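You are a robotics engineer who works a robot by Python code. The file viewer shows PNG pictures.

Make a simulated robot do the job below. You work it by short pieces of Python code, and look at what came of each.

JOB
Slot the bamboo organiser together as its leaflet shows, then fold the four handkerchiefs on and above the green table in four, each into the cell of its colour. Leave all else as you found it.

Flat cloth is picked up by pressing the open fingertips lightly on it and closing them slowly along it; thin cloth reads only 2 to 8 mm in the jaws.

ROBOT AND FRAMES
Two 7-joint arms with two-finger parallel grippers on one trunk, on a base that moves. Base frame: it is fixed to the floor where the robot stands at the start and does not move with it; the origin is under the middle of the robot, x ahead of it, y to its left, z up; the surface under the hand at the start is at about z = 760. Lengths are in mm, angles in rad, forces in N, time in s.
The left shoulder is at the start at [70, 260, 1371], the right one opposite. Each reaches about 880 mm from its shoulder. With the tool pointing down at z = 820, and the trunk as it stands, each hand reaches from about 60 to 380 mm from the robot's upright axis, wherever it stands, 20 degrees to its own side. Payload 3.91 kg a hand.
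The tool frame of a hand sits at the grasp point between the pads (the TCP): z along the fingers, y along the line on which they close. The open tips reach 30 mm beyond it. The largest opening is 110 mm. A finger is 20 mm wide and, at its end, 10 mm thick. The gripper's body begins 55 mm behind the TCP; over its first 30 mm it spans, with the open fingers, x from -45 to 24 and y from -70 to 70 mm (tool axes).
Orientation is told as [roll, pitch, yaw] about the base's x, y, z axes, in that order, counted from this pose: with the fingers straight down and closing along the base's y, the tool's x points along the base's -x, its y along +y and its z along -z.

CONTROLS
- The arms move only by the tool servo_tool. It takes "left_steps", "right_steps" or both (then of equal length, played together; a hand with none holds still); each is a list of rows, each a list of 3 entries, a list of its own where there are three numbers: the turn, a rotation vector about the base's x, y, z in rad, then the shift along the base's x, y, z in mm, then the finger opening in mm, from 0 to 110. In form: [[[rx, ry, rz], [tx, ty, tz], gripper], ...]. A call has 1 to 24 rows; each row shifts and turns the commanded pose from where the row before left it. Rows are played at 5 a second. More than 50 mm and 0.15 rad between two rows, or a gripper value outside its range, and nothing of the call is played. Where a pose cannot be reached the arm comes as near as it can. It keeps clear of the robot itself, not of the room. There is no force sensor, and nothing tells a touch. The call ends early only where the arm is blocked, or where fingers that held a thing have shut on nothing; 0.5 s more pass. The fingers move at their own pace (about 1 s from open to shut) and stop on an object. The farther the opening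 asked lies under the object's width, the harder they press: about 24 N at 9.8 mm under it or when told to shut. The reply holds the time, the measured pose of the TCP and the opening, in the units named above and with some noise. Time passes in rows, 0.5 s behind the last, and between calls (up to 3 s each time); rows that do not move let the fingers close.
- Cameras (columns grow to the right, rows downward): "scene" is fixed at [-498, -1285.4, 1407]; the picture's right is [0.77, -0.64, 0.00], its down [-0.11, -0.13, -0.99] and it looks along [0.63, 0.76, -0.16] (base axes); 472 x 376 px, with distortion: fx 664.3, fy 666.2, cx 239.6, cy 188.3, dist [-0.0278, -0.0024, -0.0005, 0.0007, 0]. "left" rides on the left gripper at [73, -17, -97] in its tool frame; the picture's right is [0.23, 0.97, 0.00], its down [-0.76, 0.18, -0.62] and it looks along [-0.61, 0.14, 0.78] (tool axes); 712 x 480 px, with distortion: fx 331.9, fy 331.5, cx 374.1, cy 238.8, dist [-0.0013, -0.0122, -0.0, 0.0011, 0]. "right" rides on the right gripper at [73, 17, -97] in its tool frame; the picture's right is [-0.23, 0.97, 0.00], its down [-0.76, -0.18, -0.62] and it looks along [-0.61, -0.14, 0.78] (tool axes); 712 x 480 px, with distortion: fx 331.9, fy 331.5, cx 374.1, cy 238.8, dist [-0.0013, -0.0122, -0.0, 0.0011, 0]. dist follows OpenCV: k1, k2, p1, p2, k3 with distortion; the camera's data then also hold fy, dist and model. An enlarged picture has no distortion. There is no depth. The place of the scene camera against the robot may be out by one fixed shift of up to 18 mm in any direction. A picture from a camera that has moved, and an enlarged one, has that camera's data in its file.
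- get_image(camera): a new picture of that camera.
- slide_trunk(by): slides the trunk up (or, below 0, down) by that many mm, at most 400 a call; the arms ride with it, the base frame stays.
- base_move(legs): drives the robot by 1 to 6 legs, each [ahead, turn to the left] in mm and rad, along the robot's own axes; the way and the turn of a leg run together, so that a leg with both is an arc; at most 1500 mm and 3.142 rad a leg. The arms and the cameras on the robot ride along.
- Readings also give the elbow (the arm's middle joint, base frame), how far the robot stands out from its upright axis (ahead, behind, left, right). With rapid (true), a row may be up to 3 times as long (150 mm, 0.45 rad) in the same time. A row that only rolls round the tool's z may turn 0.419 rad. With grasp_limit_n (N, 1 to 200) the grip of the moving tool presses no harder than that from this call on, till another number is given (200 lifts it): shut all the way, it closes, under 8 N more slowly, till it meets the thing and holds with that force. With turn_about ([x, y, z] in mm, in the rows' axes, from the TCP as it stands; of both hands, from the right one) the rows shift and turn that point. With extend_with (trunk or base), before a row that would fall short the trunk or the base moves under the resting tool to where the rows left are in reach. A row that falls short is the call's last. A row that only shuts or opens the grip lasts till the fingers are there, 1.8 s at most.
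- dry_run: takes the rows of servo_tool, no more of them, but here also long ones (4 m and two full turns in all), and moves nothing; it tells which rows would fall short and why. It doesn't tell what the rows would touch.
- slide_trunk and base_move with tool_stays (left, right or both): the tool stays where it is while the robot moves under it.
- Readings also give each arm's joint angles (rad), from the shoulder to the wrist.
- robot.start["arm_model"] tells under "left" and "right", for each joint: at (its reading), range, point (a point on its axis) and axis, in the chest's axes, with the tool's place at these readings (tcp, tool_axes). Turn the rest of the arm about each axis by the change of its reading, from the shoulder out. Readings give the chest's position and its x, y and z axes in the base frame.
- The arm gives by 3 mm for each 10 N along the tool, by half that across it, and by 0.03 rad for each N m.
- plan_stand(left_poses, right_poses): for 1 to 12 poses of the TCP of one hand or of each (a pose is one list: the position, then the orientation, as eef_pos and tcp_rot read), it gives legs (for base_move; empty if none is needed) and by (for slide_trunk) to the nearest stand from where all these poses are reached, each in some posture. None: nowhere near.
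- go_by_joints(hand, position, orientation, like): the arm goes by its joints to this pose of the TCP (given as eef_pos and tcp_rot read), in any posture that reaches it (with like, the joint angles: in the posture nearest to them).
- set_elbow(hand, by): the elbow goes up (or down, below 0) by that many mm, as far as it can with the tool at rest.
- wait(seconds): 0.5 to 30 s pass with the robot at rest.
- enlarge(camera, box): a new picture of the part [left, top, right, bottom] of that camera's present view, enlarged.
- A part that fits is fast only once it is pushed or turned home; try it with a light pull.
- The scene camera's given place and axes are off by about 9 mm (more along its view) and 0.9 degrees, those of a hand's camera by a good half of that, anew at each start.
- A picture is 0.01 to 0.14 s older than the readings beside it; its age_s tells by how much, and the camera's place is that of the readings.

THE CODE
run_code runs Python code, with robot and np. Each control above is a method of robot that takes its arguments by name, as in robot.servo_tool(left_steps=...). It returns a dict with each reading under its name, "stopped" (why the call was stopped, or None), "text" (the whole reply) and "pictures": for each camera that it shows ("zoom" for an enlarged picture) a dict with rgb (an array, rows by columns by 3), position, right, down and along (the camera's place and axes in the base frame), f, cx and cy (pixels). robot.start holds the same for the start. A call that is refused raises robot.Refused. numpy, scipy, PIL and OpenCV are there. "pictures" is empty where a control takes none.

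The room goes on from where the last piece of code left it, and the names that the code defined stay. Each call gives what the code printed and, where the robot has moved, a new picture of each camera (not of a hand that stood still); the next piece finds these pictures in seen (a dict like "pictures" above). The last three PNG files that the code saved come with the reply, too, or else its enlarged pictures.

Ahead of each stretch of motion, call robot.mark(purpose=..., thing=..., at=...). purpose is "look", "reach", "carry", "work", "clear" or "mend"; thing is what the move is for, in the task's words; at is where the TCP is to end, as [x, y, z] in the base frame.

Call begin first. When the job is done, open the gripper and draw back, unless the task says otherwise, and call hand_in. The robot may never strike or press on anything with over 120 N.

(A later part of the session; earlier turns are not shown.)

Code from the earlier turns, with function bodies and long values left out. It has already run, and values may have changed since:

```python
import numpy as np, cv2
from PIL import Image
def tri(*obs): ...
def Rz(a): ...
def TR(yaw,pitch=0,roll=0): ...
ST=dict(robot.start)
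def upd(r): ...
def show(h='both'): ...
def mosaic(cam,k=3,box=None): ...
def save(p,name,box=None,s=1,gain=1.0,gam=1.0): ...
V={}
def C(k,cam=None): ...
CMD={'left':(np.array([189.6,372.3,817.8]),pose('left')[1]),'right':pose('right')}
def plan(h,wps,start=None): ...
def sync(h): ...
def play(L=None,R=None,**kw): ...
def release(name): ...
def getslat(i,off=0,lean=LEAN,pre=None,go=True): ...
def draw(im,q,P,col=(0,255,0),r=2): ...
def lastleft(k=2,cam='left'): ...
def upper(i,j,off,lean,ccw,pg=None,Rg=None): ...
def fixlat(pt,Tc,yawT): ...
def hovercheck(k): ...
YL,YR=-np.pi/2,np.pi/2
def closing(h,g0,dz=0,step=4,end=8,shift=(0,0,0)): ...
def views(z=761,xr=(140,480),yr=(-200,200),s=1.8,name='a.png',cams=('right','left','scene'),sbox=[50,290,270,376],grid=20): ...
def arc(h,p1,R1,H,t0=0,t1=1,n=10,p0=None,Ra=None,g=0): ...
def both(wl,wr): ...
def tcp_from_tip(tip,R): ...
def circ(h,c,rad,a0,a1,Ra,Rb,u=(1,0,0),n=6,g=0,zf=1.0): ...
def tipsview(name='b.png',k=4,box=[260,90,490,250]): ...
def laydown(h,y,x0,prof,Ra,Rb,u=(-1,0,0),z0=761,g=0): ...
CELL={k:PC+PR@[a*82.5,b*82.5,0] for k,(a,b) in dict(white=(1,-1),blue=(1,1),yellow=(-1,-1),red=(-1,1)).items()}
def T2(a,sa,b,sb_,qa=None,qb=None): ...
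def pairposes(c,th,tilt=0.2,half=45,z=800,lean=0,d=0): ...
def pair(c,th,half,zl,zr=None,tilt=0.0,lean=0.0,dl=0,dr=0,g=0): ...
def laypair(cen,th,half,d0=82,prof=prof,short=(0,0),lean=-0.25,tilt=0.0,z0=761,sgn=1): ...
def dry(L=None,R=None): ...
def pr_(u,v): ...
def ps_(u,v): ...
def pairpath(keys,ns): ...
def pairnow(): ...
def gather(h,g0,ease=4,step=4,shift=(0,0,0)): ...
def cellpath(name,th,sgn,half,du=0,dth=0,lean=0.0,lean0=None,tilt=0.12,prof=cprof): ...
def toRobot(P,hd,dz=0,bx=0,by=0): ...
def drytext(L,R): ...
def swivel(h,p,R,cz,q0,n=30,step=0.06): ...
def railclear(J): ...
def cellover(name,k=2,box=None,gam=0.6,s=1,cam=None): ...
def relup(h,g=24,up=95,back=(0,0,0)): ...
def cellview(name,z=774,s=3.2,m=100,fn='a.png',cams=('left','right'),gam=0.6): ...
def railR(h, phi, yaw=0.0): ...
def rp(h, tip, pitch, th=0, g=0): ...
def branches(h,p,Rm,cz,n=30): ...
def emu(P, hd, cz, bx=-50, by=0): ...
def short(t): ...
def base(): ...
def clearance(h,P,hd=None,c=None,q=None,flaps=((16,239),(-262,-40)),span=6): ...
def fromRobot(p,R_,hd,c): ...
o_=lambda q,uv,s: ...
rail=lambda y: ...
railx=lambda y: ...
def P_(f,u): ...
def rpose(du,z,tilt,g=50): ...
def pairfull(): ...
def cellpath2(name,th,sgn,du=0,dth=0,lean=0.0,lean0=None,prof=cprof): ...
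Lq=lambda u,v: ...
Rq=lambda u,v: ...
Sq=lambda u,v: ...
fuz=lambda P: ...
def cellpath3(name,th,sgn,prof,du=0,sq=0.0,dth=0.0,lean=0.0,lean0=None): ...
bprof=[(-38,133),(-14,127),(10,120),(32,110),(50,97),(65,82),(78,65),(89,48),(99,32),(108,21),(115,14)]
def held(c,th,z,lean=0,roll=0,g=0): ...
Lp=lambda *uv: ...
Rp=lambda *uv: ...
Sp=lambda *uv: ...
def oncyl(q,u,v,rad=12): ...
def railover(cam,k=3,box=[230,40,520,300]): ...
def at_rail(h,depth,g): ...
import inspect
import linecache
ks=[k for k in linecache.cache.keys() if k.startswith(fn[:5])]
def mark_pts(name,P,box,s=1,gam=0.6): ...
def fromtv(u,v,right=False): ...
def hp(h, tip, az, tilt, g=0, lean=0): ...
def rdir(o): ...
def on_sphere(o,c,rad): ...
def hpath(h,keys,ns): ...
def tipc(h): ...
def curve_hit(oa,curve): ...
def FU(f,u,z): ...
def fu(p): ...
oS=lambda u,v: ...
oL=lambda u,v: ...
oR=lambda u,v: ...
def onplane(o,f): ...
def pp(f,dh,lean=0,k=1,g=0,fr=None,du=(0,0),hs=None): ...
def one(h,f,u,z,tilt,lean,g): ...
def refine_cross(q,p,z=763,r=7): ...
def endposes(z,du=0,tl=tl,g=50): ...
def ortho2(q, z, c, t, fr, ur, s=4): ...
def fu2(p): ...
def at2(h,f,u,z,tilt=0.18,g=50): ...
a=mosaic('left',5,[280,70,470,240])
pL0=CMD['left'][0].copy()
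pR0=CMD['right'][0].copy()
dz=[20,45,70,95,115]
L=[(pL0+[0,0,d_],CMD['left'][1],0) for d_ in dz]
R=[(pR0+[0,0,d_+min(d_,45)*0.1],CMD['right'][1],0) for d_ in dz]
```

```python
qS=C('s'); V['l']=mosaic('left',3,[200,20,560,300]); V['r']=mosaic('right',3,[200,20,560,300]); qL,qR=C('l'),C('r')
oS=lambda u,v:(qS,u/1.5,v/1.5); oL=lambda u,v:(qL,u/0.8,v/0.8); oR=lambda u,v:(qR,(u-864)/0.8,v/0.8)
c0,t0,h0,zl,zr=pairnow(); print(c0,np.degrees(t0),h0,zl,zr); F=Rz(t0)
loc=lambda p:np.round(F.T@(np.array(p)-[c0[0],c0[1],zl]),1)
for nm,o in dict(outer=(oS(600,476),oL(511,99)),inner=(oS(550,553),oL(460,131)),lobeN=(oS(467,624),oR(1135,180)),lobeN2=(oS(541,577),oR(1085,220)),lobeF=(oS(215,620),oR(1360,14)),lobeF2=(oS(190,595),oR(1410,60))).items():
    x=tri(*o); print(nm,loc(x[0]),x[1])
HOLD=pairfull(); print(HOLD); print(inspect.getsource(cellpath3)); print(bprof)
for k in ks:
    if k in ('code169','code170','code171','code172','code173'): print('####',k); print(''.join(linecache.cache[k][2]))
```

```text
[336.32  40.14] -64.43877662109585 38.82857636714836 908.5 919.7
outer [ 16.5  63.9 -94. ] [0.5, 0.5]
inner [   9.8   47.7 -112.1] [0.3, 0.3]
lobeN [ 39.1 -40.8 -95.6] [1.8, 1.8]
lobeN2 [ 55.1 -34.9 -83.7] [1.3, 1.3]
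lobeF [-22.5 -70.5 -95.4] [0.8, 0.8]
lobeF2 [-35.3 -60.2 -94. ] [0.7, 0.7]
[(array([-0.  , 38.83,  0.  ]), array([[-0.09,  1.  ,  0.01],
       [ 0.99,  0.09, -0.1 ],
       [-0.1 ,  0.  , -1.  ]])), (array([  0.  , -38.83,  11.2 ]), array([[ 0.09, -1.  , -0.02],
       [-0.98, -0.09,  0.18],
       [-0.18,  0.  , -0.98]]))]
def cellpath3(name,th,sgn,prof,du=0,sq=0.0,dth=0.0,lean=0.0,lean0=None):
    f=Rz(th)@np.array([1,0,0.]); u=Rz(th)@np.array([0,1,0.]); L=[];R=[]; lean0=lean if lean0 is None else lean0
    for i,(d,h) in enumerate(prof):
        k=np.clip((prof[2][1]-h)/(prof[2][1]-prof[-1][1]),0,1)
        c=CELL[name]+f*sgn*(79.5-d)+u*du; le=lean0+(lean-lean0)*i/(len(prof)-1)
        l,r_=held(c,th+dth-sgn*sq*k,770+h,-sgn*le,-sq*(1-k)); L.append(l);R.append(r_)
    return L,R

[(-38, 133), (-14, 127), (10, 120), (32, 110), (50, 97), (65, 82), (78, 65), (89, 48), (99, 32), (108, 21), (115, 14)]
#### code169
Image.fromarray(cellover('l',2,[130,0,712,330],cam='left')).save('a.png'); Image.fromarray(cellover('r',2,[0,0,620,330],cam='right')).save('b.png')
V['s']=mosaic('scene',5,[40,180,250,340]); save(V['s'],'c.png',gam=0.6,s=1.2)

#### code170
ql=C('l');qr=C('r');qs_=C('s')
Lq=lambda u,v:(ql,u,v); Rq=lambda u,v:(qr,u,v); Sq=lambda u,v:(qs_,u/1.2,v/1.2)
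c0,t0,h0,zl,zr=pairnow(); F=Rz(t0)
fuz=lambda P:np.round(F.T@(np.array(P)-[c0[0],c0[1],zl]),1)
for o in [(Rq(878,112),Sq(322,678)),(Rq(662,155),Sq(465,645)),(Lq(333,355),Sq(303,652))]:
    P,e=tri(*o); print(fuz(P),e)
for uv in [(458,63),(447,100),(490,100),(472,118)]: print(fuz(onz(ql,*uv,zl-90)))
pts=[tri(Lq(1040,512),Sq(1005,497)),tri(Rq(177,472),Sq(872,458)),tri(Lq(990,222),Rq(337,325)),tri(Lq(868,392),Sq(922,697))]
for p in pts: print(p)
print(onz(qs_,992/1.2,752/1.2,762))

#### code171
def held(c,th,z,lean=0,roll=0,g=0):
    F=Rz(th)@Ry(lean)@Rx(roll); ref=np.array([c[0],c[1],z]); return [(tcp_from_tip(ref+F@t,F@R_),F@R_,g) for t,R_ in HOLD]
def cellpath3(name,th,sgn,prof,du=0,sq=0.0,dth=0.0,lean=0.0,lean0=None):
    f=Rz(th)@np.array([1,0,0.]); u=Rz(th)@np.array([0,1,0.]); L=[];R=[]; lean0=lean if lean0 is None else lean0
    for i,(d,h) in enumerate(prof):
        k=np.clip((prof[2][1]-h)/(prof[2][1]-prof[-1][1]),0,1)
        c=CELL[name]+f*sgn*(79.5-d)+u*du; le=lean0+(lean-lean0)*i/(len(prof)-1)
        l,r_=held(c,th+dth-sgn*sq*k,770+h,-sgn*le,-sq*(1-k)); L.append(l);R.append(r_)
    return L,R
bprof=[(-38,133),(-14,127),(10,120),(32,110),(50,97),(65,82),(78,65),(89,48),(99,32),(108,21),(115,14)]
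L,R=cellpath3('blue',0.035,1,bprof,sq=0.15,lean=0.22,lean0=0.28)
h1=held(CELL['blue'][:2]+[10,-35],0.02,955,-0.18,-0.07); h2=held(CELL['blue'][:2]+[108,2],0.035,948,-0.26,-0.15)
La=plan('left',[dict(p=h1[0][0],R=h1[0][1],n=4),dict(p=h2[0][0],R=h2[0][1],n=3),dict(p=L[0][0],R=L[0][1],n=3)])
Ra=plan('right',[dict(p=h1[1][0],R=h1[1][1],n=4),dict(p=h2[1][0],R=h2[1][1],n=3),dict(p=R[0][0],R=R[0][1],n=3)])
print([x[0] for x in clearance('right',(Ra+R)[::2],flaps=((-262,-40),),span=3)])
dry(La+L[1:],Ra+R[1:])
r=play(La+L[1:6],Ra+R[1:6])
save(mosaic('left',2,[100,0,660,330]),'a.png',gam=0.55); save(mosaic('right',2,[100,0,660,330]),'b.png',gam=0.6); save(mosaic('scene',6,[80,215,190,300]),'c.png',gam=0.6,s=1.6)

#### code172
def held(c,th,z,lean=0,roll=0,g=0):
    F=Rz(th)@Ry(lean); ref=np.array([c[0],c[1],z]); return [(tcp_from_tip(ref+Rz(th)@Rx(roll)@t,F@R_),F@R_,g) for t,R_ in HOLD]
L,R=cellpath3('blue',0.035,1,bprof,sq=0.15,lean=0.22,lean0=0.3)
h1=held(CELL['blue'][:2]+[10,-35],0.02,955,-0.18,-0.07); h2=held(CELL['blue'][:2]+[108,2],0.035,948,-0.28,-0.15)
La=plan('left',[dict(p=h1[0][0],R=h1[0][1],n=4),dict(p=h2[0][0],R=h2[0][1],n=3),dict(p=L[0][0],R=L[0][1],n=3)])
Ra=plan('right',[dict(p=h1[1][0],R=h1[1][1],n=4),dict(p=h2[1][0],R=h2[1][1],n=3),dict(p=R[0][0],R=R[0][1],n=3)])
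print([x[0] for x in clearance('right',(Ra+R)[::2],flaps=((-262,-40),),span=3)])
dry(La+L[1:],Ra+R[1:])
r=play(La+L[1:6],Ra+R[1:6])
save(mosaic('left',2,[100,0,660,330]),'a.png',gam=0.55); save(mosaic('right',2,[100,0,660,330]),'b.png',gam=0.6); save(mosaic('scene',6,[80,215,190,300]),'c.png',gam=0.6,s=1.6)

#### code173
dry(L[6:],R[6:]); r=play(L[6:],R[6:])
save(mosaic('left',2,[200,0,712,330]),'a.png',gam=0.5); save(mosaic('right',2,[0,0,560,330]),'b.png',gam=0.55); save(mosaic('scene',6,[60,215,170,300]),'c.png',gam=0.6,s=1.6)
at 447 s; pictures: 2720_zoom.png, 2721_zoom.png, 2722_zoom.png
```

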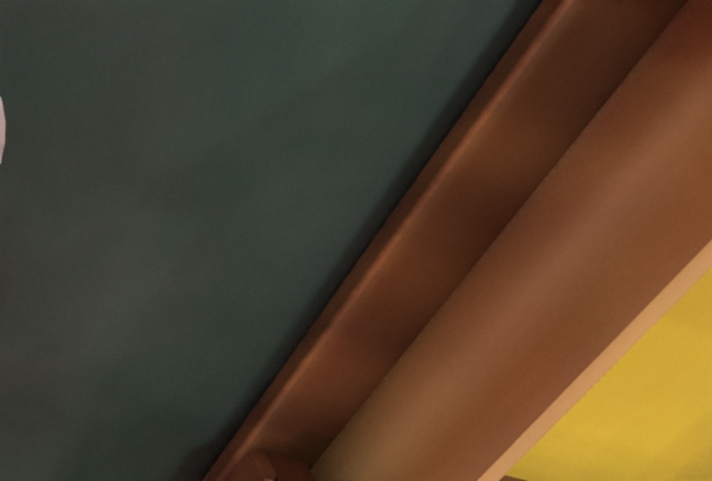

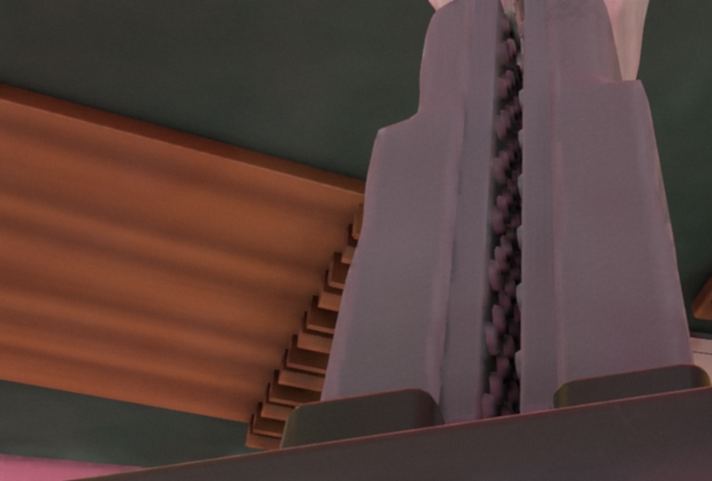

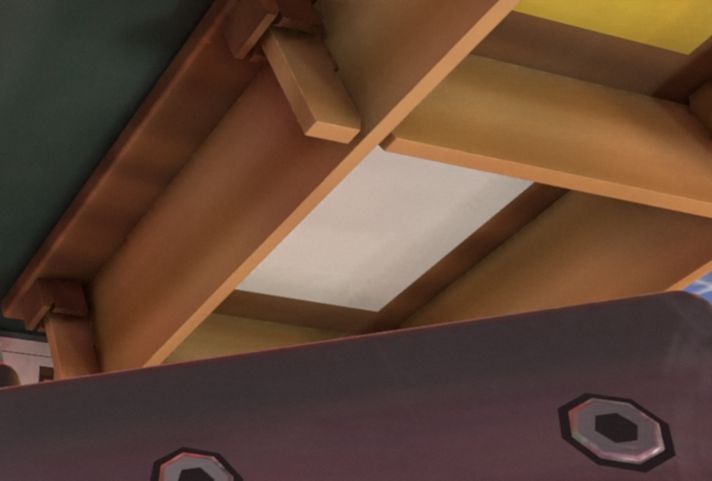

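```python
HOLD=[(np.array([0,38.8,0.]),TR(YL,-0.11)),(np.array([0,-38.8,0.]),TR(YR,-0.17))]
wprof=[(-38,136),(-14,130),(10,123),(32,113),(50,100),(66,84),(80,66),(92,48),(102,32),(111,21),(118,14)]
H_,c_=base()
for sgn in (-1,1):
  for hd in (H_,np.radians(0),np.radians(8),np.radians(16),np.radians(24)):
    L,R=cellpath3('white',0.035,sgn,wprof,du=2,sq=0.14,lean=0.22,lean0=0.15 if sgn<0 else 0.28)
    a=held(CELL['white'][:2]+[-118,0],0.035,960,0,-0.14)
    Le,Re=emu([a[0]]+L,hd,c_[2],c_[0],c_[1]),emu([a[1]]+R,hd,c_[2],c_[0],c_[1])
    La=plan('left',[dict(p=Le[0][0],R=Le[0][1],n=8)]); Ra=plan('right',[dict(p=Re[0][0],R=Re[0][1],n=8)])
    print(sgn,round(np.degrees(hd)),drytext(La+Le[1:],Ra+Re[1:])[:140])
```

```text
-1 -16 right hand would fall short: row 7, 8, 9, 10, 11, 12, 13, 14, 15, 16, 17, 18, 19 (row 7: joint 2 at its end (1 is at the shoulder); short by
-1 0 right hand would fall short: row 14, 15, 16, 17, 18, 19 (row 14: joint 2 at its end (1 is at the shoulder); short by 24.0 mm and 0.017 rad; 
-1 8 right hand would fall short: row 16, 17, 18, 19 (row 16: the arm would meet the robot's body; short by 13.0 mm and 0.017 rad; the last pose 
-1 16 left hand would fall short: row 18, 19 (row 18: joint 3 at its end (1 is at the shoulder); short by 13.0 mm and 0.017 rad; another posture o
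-1 24 left hand would fall short: row 16, 17, 18, 19 (row 16: joint 2, 3 at its end (1 is at the shoulder); short by 20.0 mm and 0.017 rad; the la
1 -16 right hand would fall short: row 7, 8, 9, 10, 11, 12, 13, 14, 15, 16, 17, 18, 19 (row 7: joint 2 at its end (1 is at the shoulder); short by
1 0 every row is in reach
1 8 every row is in reach
1 16 every row is in reach
1 24 every row is in reach
at 447 s; pictures: scene
```

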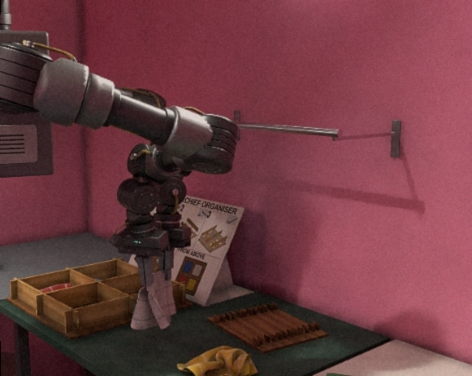

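```python
HDw=np.radians(10); dH=HDw-H_
L,R=cellpath3('white',0.035,1,wprof,du=2,sq=0.14,lean=0.22,lean0=0.28)
h2_=held(CELL['white'][:2]+[112,4],0.035,965,-0.26,-0.14)
# pose before the turn
cpre=c_[:2]+Rz(-dH)[:2,:2]@(np.array([385,235.])-c_[:2]); a=held(cpre,0.035-dH-0.25,968,-0.08,-0.14)
La=plan('left',[dict(p=a[0][0],R=a[0][1])]); Ra=plan('right',[dict(p=a[1][0],R=a[1][1],n=len(La))]); print(cpre,len(La)); dry(La,Ra)
post=[fromRobot(Rz(-H_)@(x[0]-[c_[0],c_[1],0]),Rz(-H_)@x[1],HDw,c_)+(0,) for x in a]
for h,i,Q in (('left',0,L),('right',1,R)):
    Pp=[post[i]]+plan(h,[dict(p=h2_[i][0],R=h2_[i][1],n=4)],start=post[i])+Q[::2]
    print(h,[x for x in clearance(h,Pp,hd=HDw,flaps=(),span=3)])
```

```text
[389.28  32.55] 3
left [(175, [335.0, 514.0, 1361.0]), (157, [331.0, 524.0, 1357.0]), (143, [328.0, 530.0, 1352.0]), (134, [327.0, 532.0, 1345.0]), (128, [326.0, 529.0, 1336.0]), (158, [316.0, 518.0, 1280.0]), (189, [301.0, 545.0, 1270.0]), (223, [286.0, 559.0, 1250.0]), (260, [266.0, 565.0, 1221.0]), (294, [248.0, 564.0, 1192.0]), (313, [235.0, 564.0, 1177.0])]
right [(150, [437.0, -36.0, 1368.0]), (150, [436.0, -34.0, 1364.0]), (133, [434.0, -28.0, 1357.0]), (100, [430.0, -18.0, 1346.0]), (70, [422.0, -1.0, 1331.0]), (110, [403.0, 5.0, 1269.0]), (142, [403.0, -10.0, 1255.0]), (172, [393.0, -14.0, 1231.0]), (203, [368.0, -20.0, 1187.0]), (252, [331.0, -28.0, 1139.0]), (290, [300.0, -36.0, 1108.0])]
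at 447 s; pictures: scene
```

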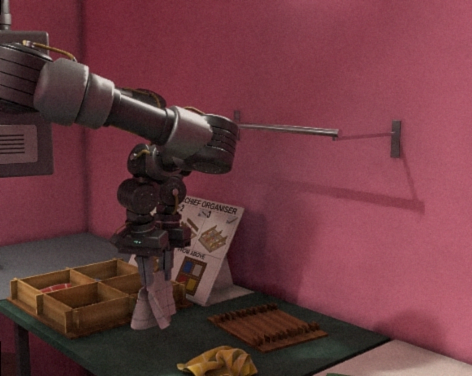

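```python
for hd in (10,16,22):
  for le in (0.28,0.4):
    HDw=np.radians(hd)
    L,R=cellpath3('white',0.035,1,wprof,du=2,sq=0.14,lean=0.22,lean0=le)
    A=[held(CELL['white'][:2]+[dx,3],0.035,z,-le*k,-0.14) for dx,z,k in ((0,955,0.6),(55,948,0.9),(95,940,1),(116,925,1))]
    print(hd,le,[[x[0] for x in clearance(h,[a_[i] for a_ in A]+Q[:3],hd=HDw,flaps=(),span=3)] for h,i,Q in (('left',0,L),('right',1,R))])
```

```text
10 0.28 [[188, 168, 151, 145, 158, 173, 189], [150, 119, 97, 94, 110, 125, 142]]
10 0.4 [[201, 189, 175, 170, 183, 196, 210], [159, 138, 119, 117, 131, 145, 159]]
16 0.28 [[191, 171, 153, 147, 159, 174, 191], [131, 117, 94, 91, 105, 117, 128]]
16 0.4 [[205, 193, 178, 172, 185, 198, 212], [132, 130, 116, 112, 120, 129, 135]]
22 0.28 [[194, 174, 154, 147, 159, 176, 193], [106, 104, 91, 84, 90, 99, 107]]
22 0.4 [[209, 197, 181, 175, 187, 201, 216], [108, 106, 102, 96, 101, 107, 111]]
at 447 s; pictures: none, as the robot has not moved
```

```python
HDw=np.radians(10); le=0.4
L,R=cellpath3('white',0.035,1,wprof,du=2,sq=0.14,lean=0.25,lean0=le)
A=[held(CELL['white'][:2]+[dx,3],0.035,z,-le*k,-0.14) for dx,z,k in ((0,955,0.6),(55,948,0.9),(95,940,1),(116,925,1))]
La=plan('left',[dict(p=a[0][0],R=a[0][1],n=5)]); Ra=plan('right',[dict(p=a[1][0],R=a[1][1],n=5)])
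print(short(drytext(La+emu([x[0] for x in A]+L,HDw,c_[2],c_[0],c_[1]),Ra+emu([x[1] for x in A]+R,HDw,c_[2],c_[0],c_[1]))))
dry(La,Ra); robot.mark(purpose='carry',thing='white handkerchief',at=[float(x) for x in L[-1][0]]); r=play(La,Ra)
for h in ('left','right'):
    e=np.array(ST[h+'_elbow']); print('elbow radius',np.hypot(*(e[:2]-c_[:2])))
    assert np.hypot(*(e[:2]-c_[:2]))<548
r=upd(robot.base_move(legs=[[0,float(HDw-H_)]])); print(r['stopped'],base()); sync('left');sync('right'); show()
Image.fromarray(np.hstack([cellover('l',2,[130,0,712,330],cam='left'),cellover('r',2,[0,0,620,330],cam='right')])).resize((1600,440)).save('a.png')
```

```text
OK
left err [-0.64 -2.24 -0.51] [-0.0009  0.0026 -0.004 ]
left [412.8  64.4 991.8] [ 0.079 -0.112 -2.257] w 2.8 q [ 1.44  0.25 -1.91  1.78 -1.09 -0.22  1.09] elb [466.0, 314.0, 1338.0] cz 1396.1 t 448.0
right err [-3.2  -3.33 -0.59] [ 0.0007 -0.0016 -0.0021]
right [ 357.1   -3.3 1002.3] [-0.082 -0.171  0.909] w 2.2 q [ 1.41  0.09 -1.85  1.85 -1.22 -0.4   2.12] elb [305.0, -252.0, 1325.0] cz 1396.1 t 448.0
elbow radius 546.4715180135191
elbow radius 515.2185167479912
None (np.float64(0.17378006623600153), array([ -46.5,  125.7, 1396.1]))
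left [392.2 274.3 991.1] [ 0.077 -0.119 -1.791] w 2.8 q [ 1.44  0.25 -1.91  1.77 -1.09 -0.21  1.09] elb [330.0, 522.0, 1337.0] cz 1396.1 t 450.4
right [ 371.9  189.6 1002.5] [-0.084 -0.171  1.367] w 2.0 q [ 1.41  0.08 -1.85  1.85 -1.22 -0.4   2.12] elb [435.0, -57.0, 1325.0] cz 1396.1 t 450.4
at 451 s; pictures: scene, right, left, a.png
```

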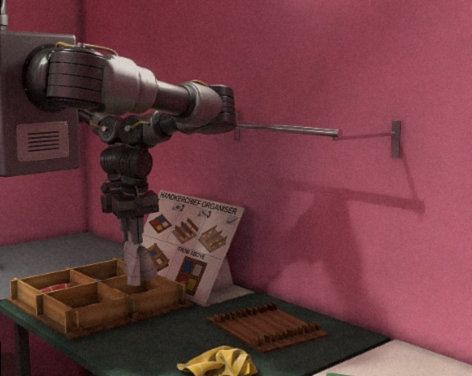

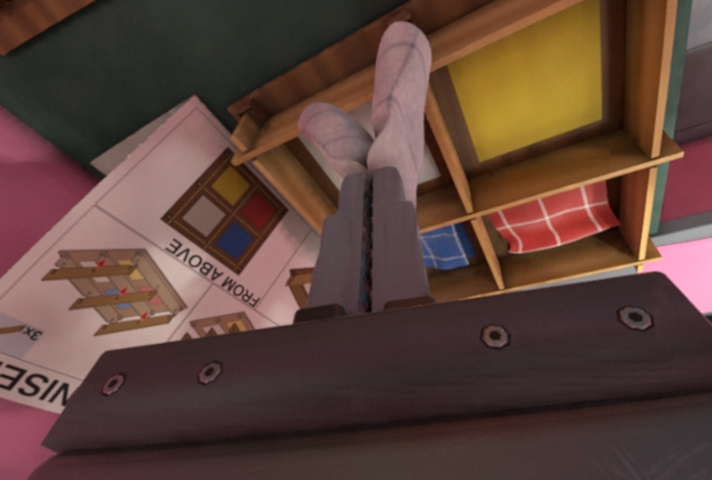

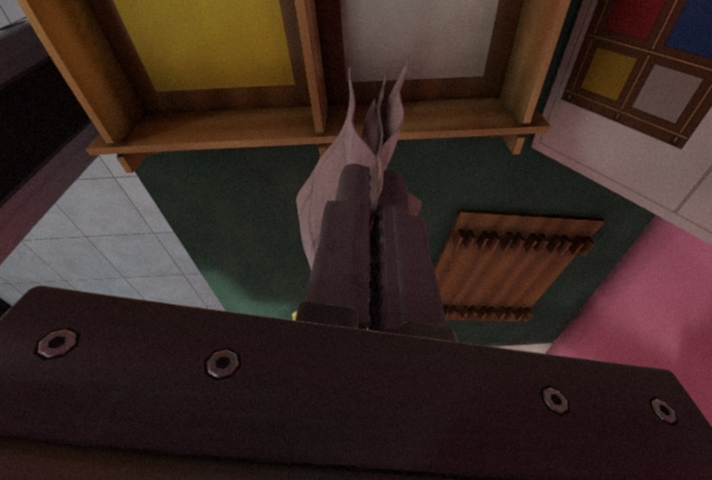

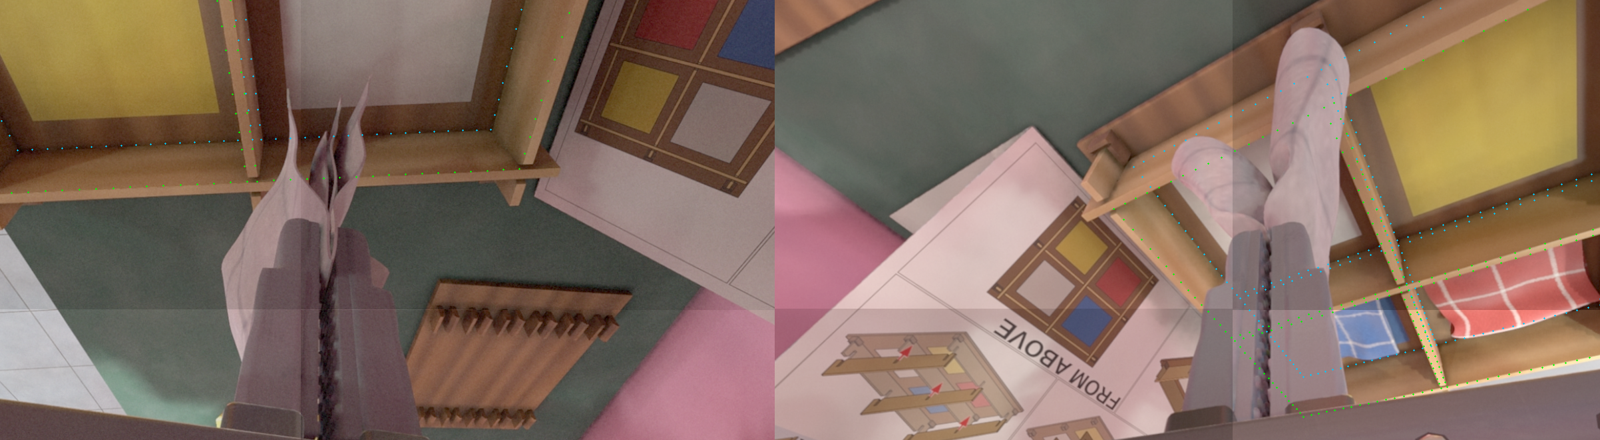

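```python
La=plan('left',[dict(p=A[0][0][0],R=A[0][0][1],n=3),dict(p=A[1][0][0],R=A[1][0][1],n=2)])+[A[2][0],A[3][0]]
Ra=plan('right',[dict(p=A[0][1][0],R=A[0][1][1],n=3),dict(p=A[1][1][0],R=A[1][1][1],n=2)])+[A[2][1],A[3][1]]
dry(La+L,Ra+R); r=play(La+L[:6],Ra+R[:6])
save(mosaic('left',2,[100,0,660,330]),'a.png',gam=0.55); save(mosaic('right',2,[100,0,660,330]),'b.png',gam=0.6); save(mosaic('scene',6,[100,215,210,310]),'c.png',gam=0.6,s=1.6)
```

```text
left err [ 0.01 -1.18  0.03] [ 0.0011 -0.0032  0.0015]
left [444.2 342.6 878.8] [ 0.33  -0.103 -1.62 ] w 2.8 q [ 1.22  0.38 -2.    1.54 -0.68 -0.5   0.81] elb [287.0, 563.0, 1258.0] cz 1396.5 t 454.3
right err [ 0.22 -1.13  0.4 ] [ 0.0001 -0.0035 -0.    ]
right [443.2 257.  885.9] [-0.333 -0.161  1.611] w 2.0 q [ 1.22 -0.11 -2.04  1.27 -0.88 -0.54  1.5 ] elb [395.0, 8.0, 1254.0] cz 1396.5 t 454.3
at 454 s; pictures: scene, right, left, a.png, b.png, c.png
```

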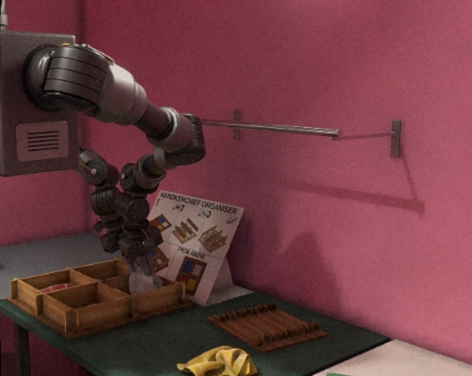

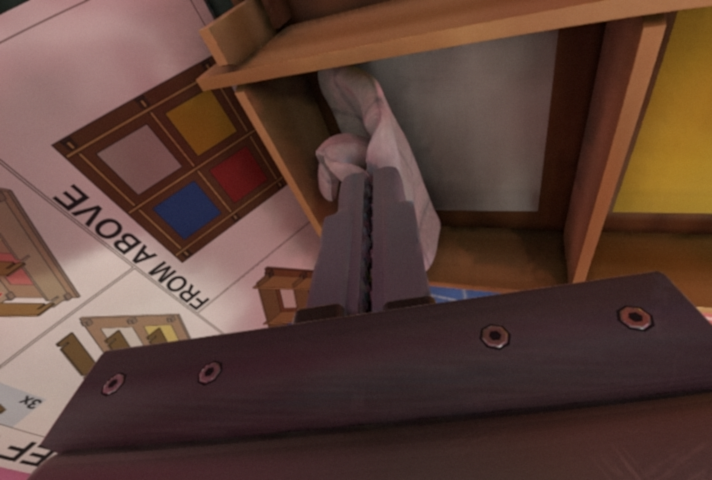

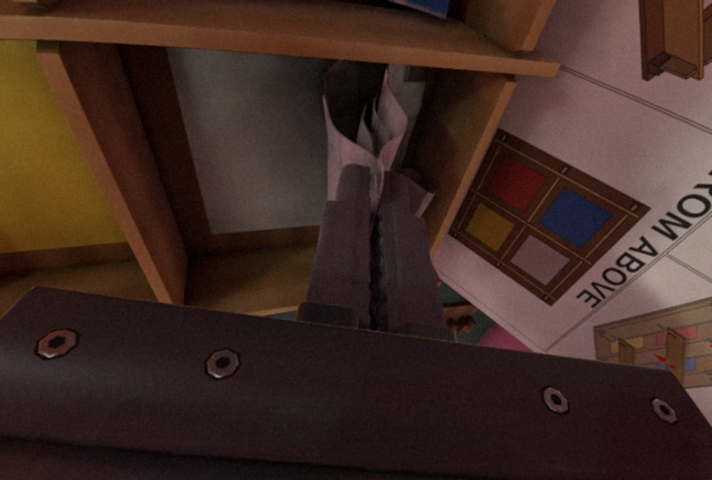

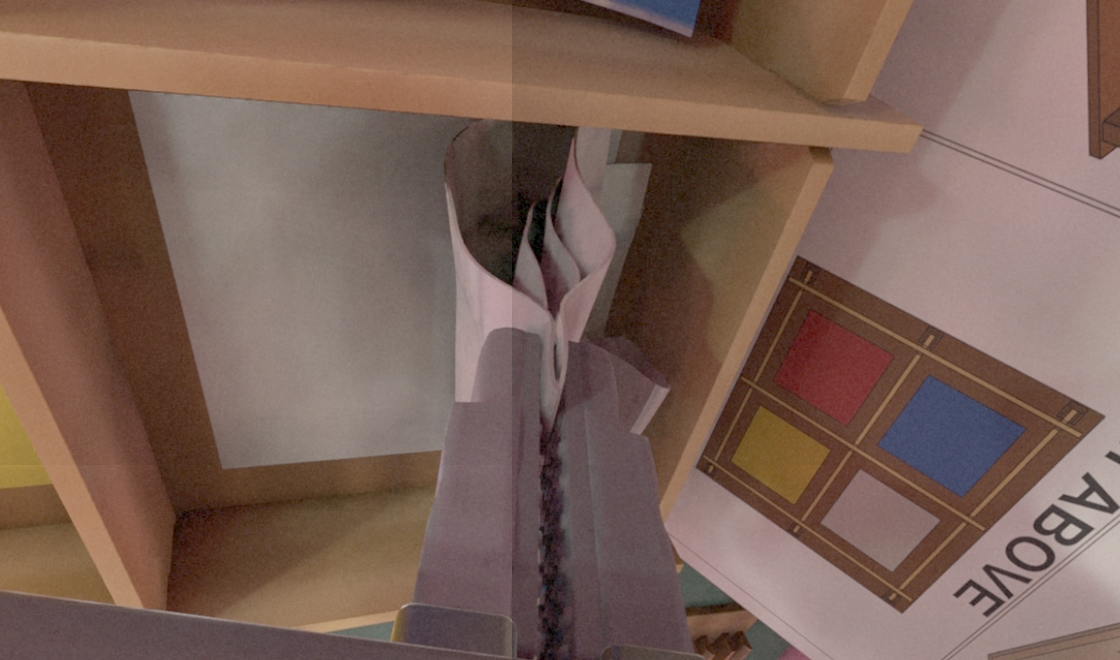

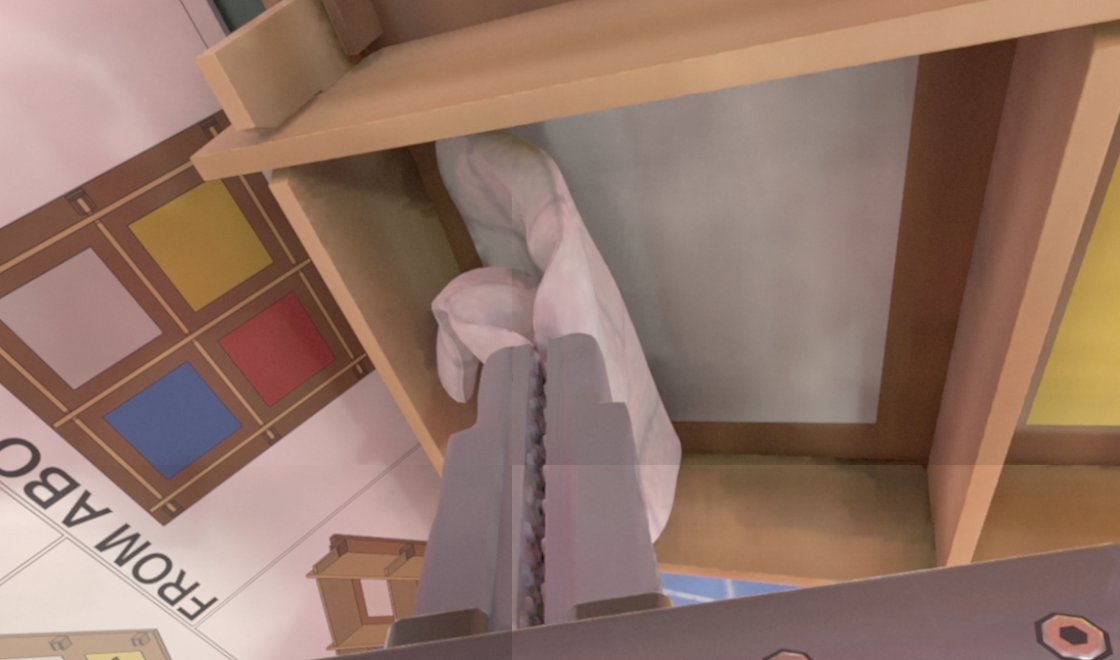

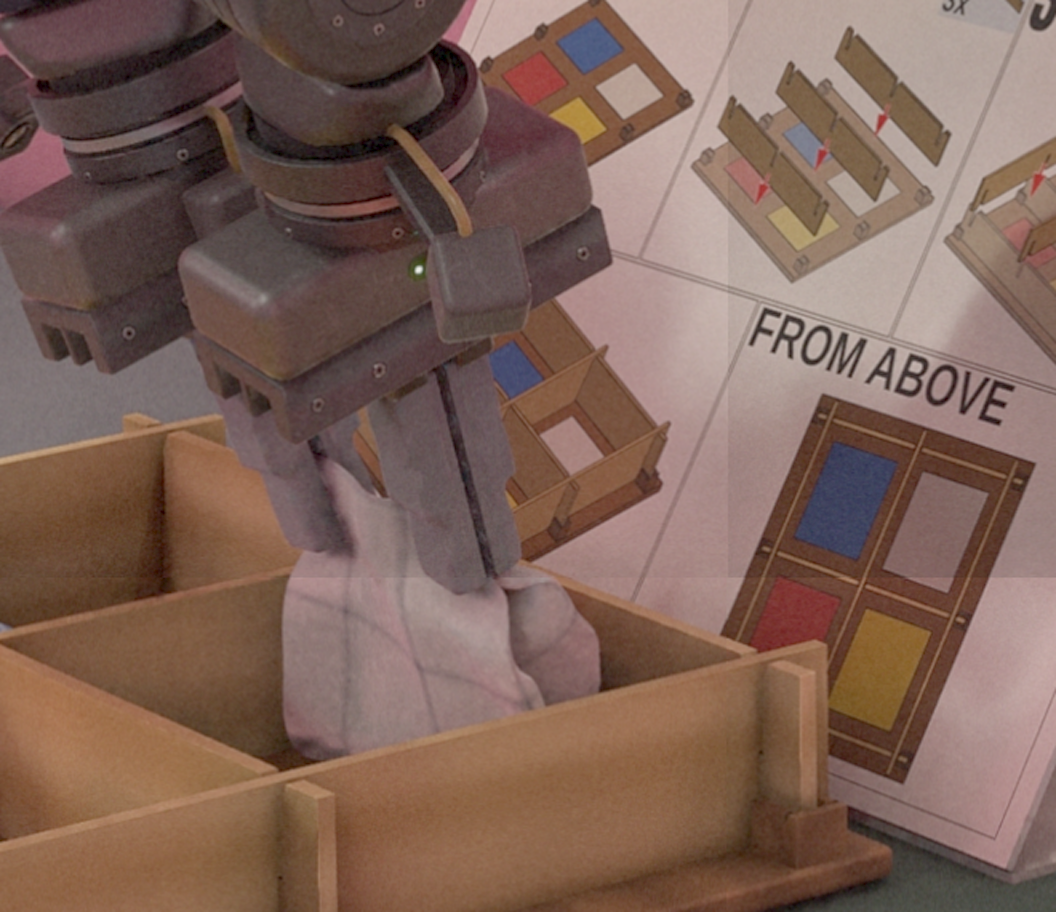

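```python
V['l']=mosaic('left',5,[310,50,460,250]); V['r']=mosaic('right',5,[300,50,450,280]); 
save(V['l'],'a.png',gam=0.5); save(V['r'],'b.png',gam=0.55)
V['s']=mosaic('scene',6,[125,265,170,300]); save(V['s'],'c.png',gam=0.6,s=3.5)
```

```text
at 454 s; pictures: a.png, b.png, c.png
```

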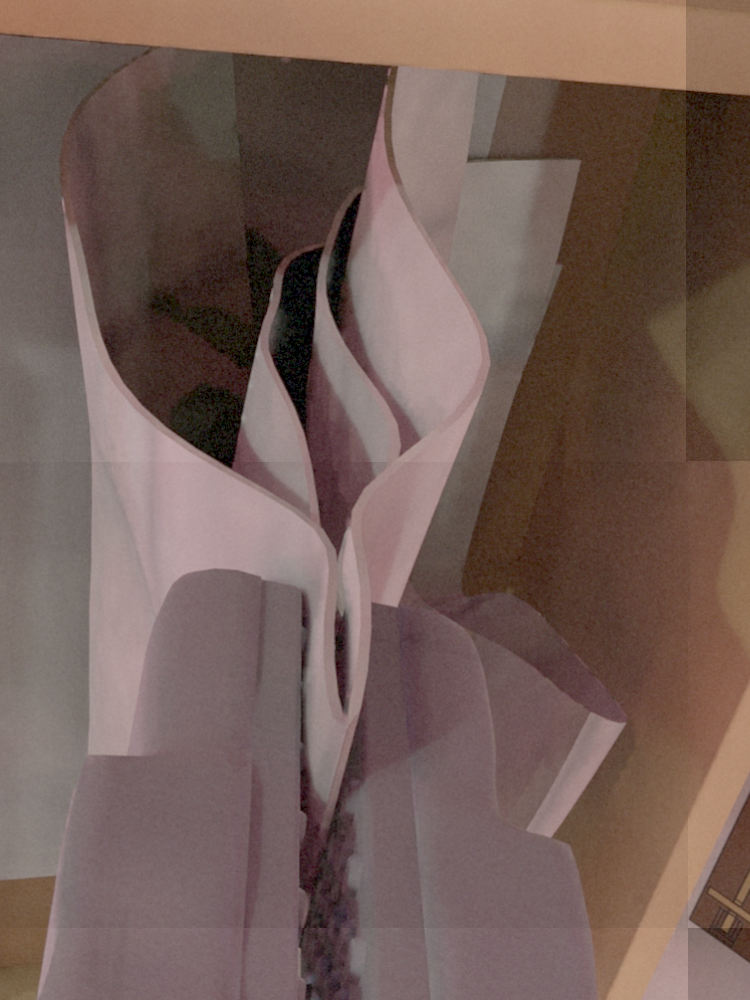

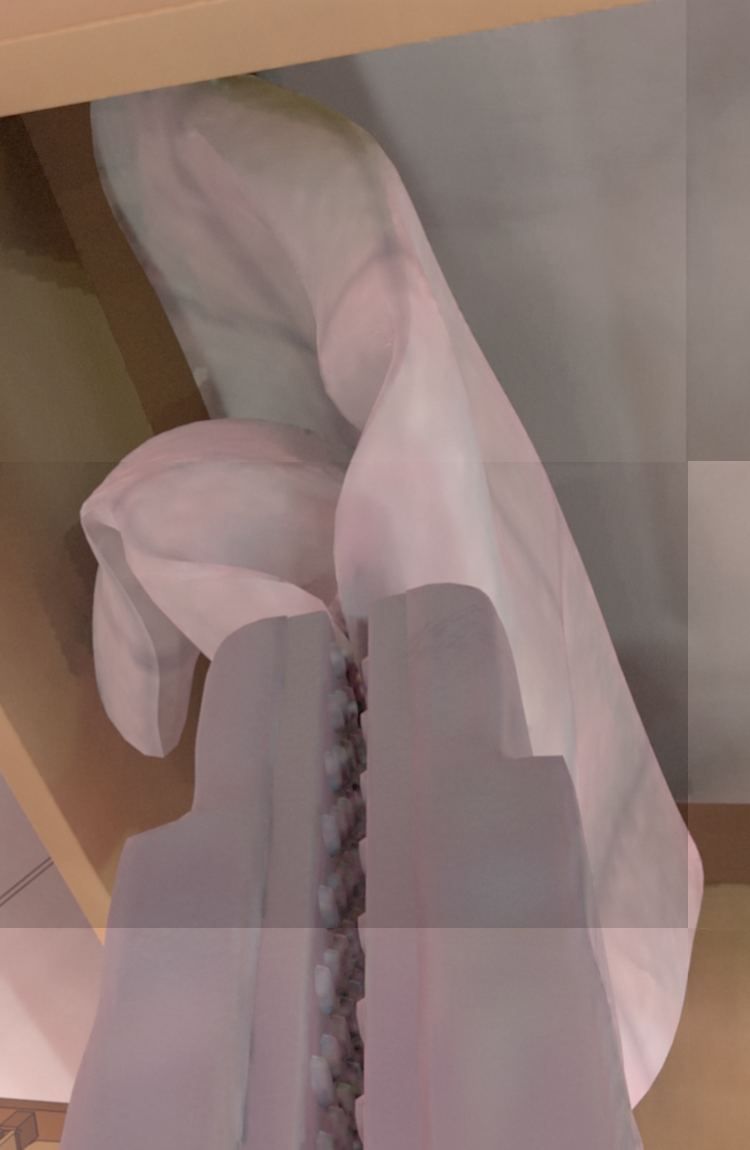

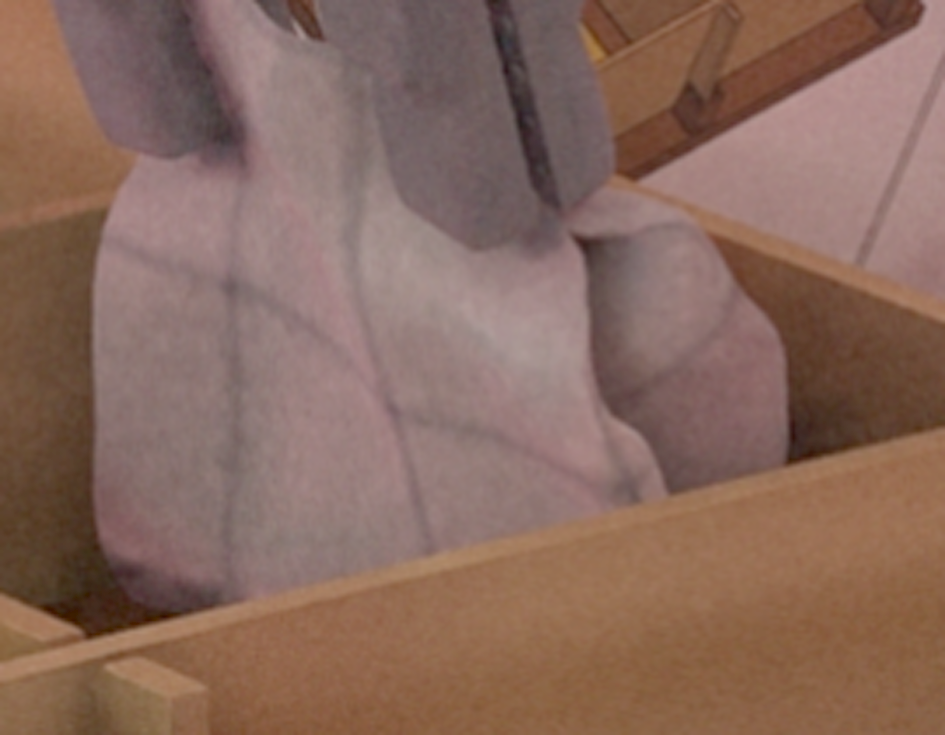

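```python
dry(L[6:],R[6:]); r=play(L[6:],R[6:])
save(mosaic('left',2,[200,0,712,330]),'a.png',gam=0.5); save(mosaic('right',2,[0,0,560,330]),'b.png',gam=0.55); save(mosaic('scene',6,[90,225,190,310]),'c.png',gam=0.6,s=1.6)
```

```text
left err [ 0.02 -0.72 -0.09] [0.0016 0.0002 0.0001]
left [398.2 341.8 812.8] [ 0.251 -0.105 -1.703] w 2.8 q [ 1.1   0.36 -2.08  1.45 -0.57 -0.45  0.68] elb [273.0, 552.0, 1220.0] cz 1396.8 t 455.7
right err [ 0.66 -0.92  0.95] [-0.0009 -0.0044  0.001 ]
right [389.9 256.1 813.6] [-0.258 -0.164  1.51 ] w 2.2 q [ 1.05 -0.16 -2.08  1.14 -0.8  -0.56  1.52] elb [360.0, 20.0, 1199.0] cz 1396.8 t 455.7
at 456 s; pictures: scene, right, left, a.png, b.png, c.png
```

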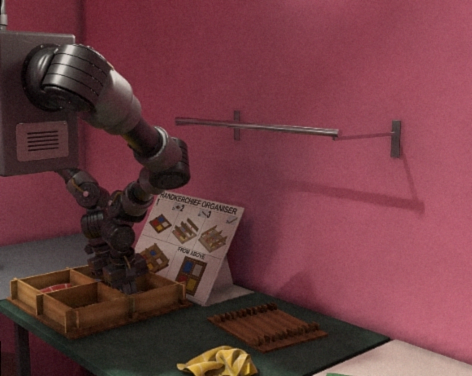

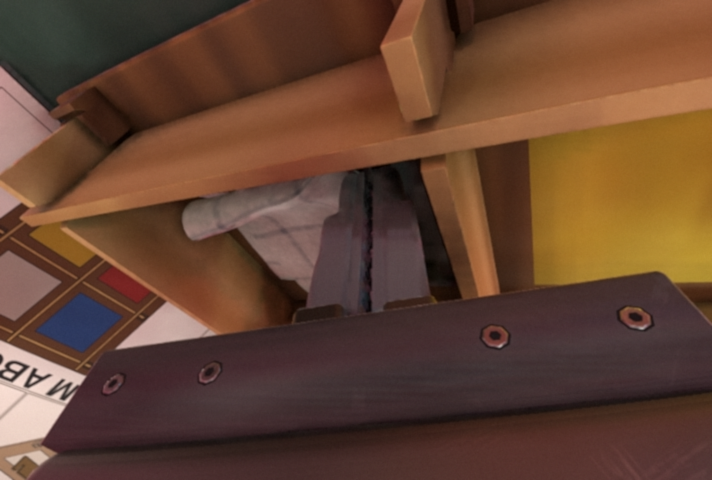

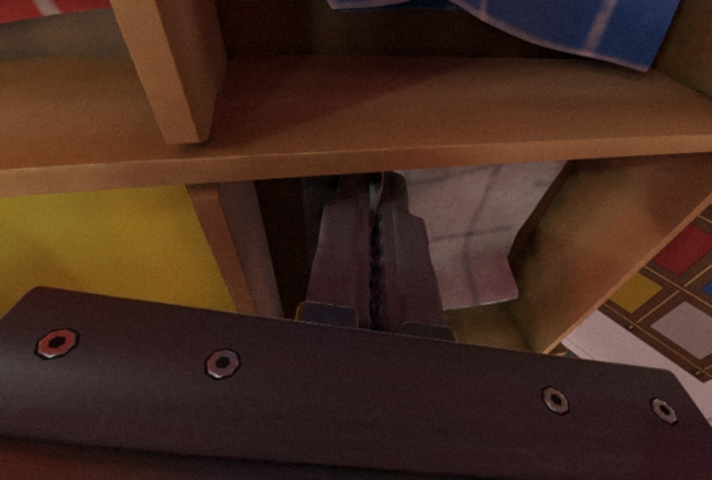

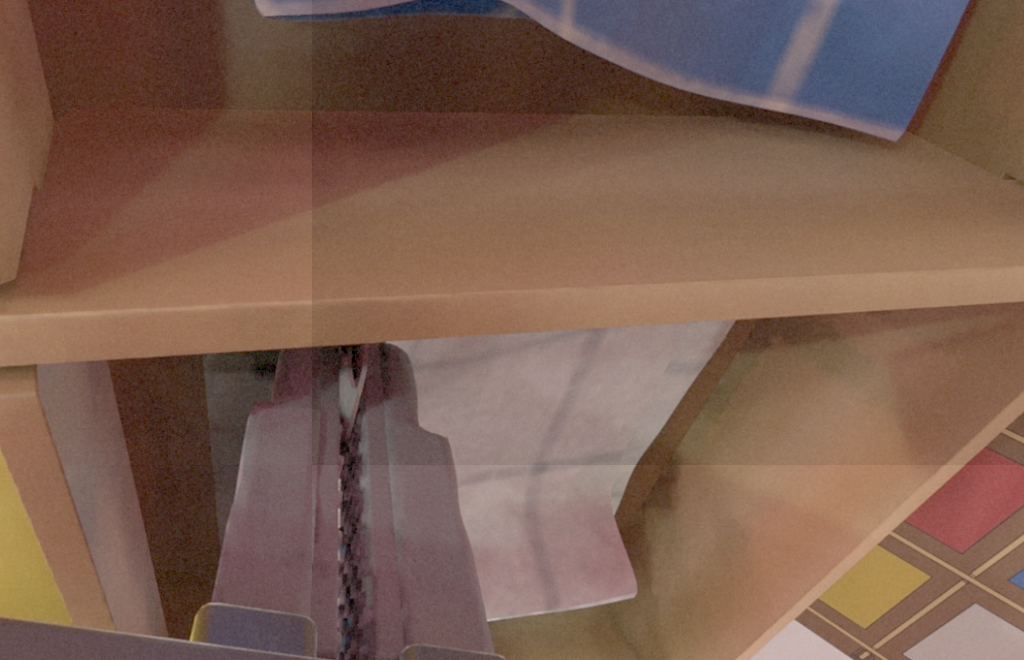

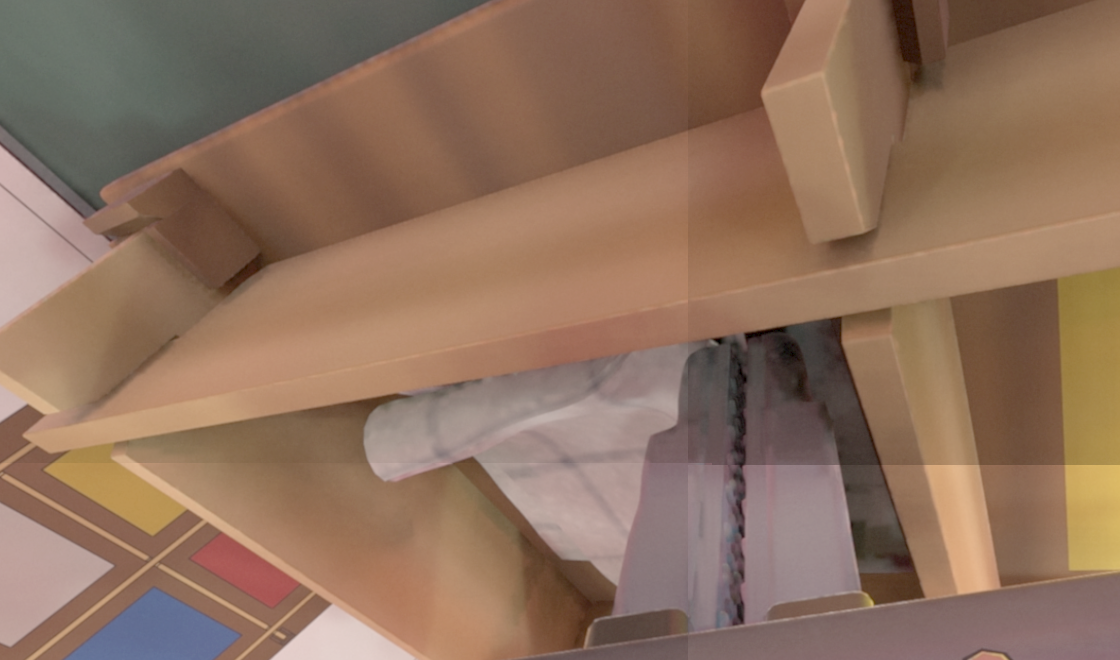

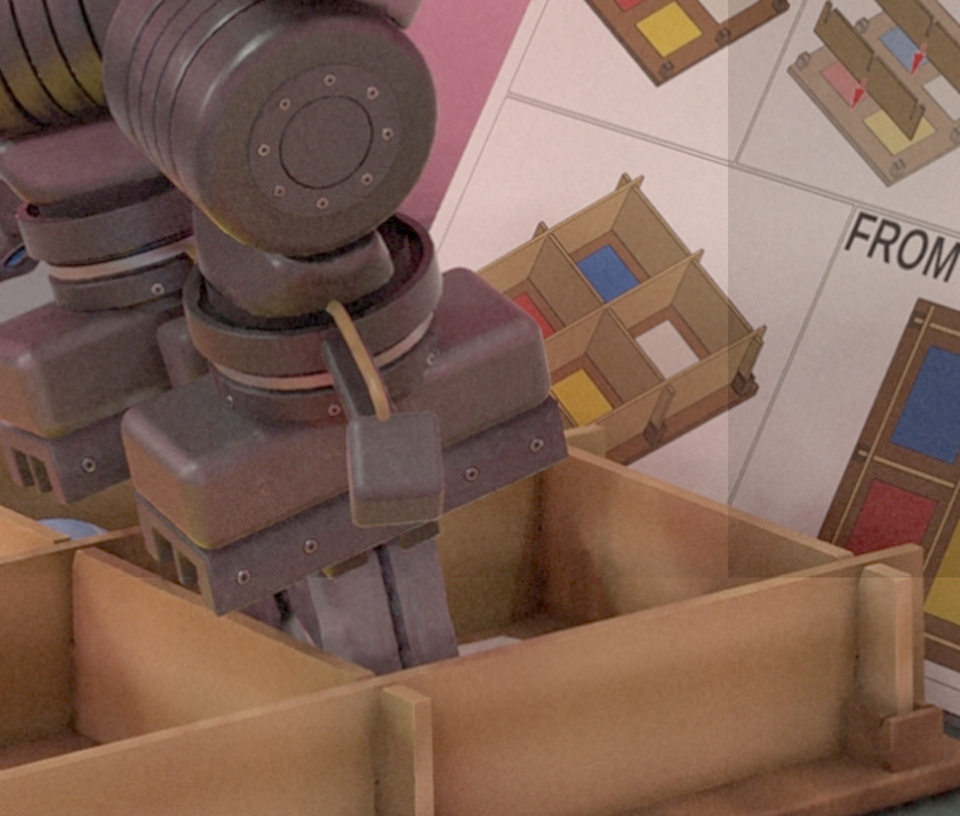

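```python
def relup2(h,g=16,up=100,back=(0,0,0),sh=None):
    p,Rm=CMD[h]; sh=np.array(sh,float)
    return plan(h,[dict(p=p+[0,0,1]+sh,g=g,n=3),dict(p=p+[0,0,4]+sh,g=g,n=1),dict(p=p+[0,0,45]+sh*[0.3,0.3,0],n=2),dict(p=p+[0,0,up]+np.array(back),n=2)])
robot.mark(purpose='clear',thing='white handkerchief',at=[416,337,913])
La,Ra=relup2('left',back=(18,-5,0),sh=(3,0,0)),relup2('right',up=105,back=(22,0,0),sh=(7,0,0)); dry(La,Ra); r=play(La,Ra)
cellview('white',gam=0.5)
save(V['cleft'],'b.png',box=[700,150,1900,1000],gam=0.5); save(V['cright'],'c.png',box=[300,100,1500,950],gam=0.55)
```

```text
left err [ 0.32 -1.12  0.31] [0.0016 0.0002 0.0001]
left [416.5 336.4 913.2] [ 0.251 -0.105 -1.703] w 16.0 q [ 1.29  0.4  -2.    1.68 -0.8  -0.45  0.87] elb [294.0, 571.0, 1286.0] cz 1396.4 t 458.2
right err [ 0.56 -1.12  0.55] [ 0.0034  0.0003 -0.0002]
right [411.8 255.9 918.2] [-0.253 -0.168  1.508] w 16.1 q [ 1.24 -0.1  -1.93  1.4  -1.06 -0.55  1.71] elb [401.0, 5.0, 1265.1] cz 1396.4 t 458.2
at 458 s; pictures: scene, right, left, a.png, b.png, c.png
```

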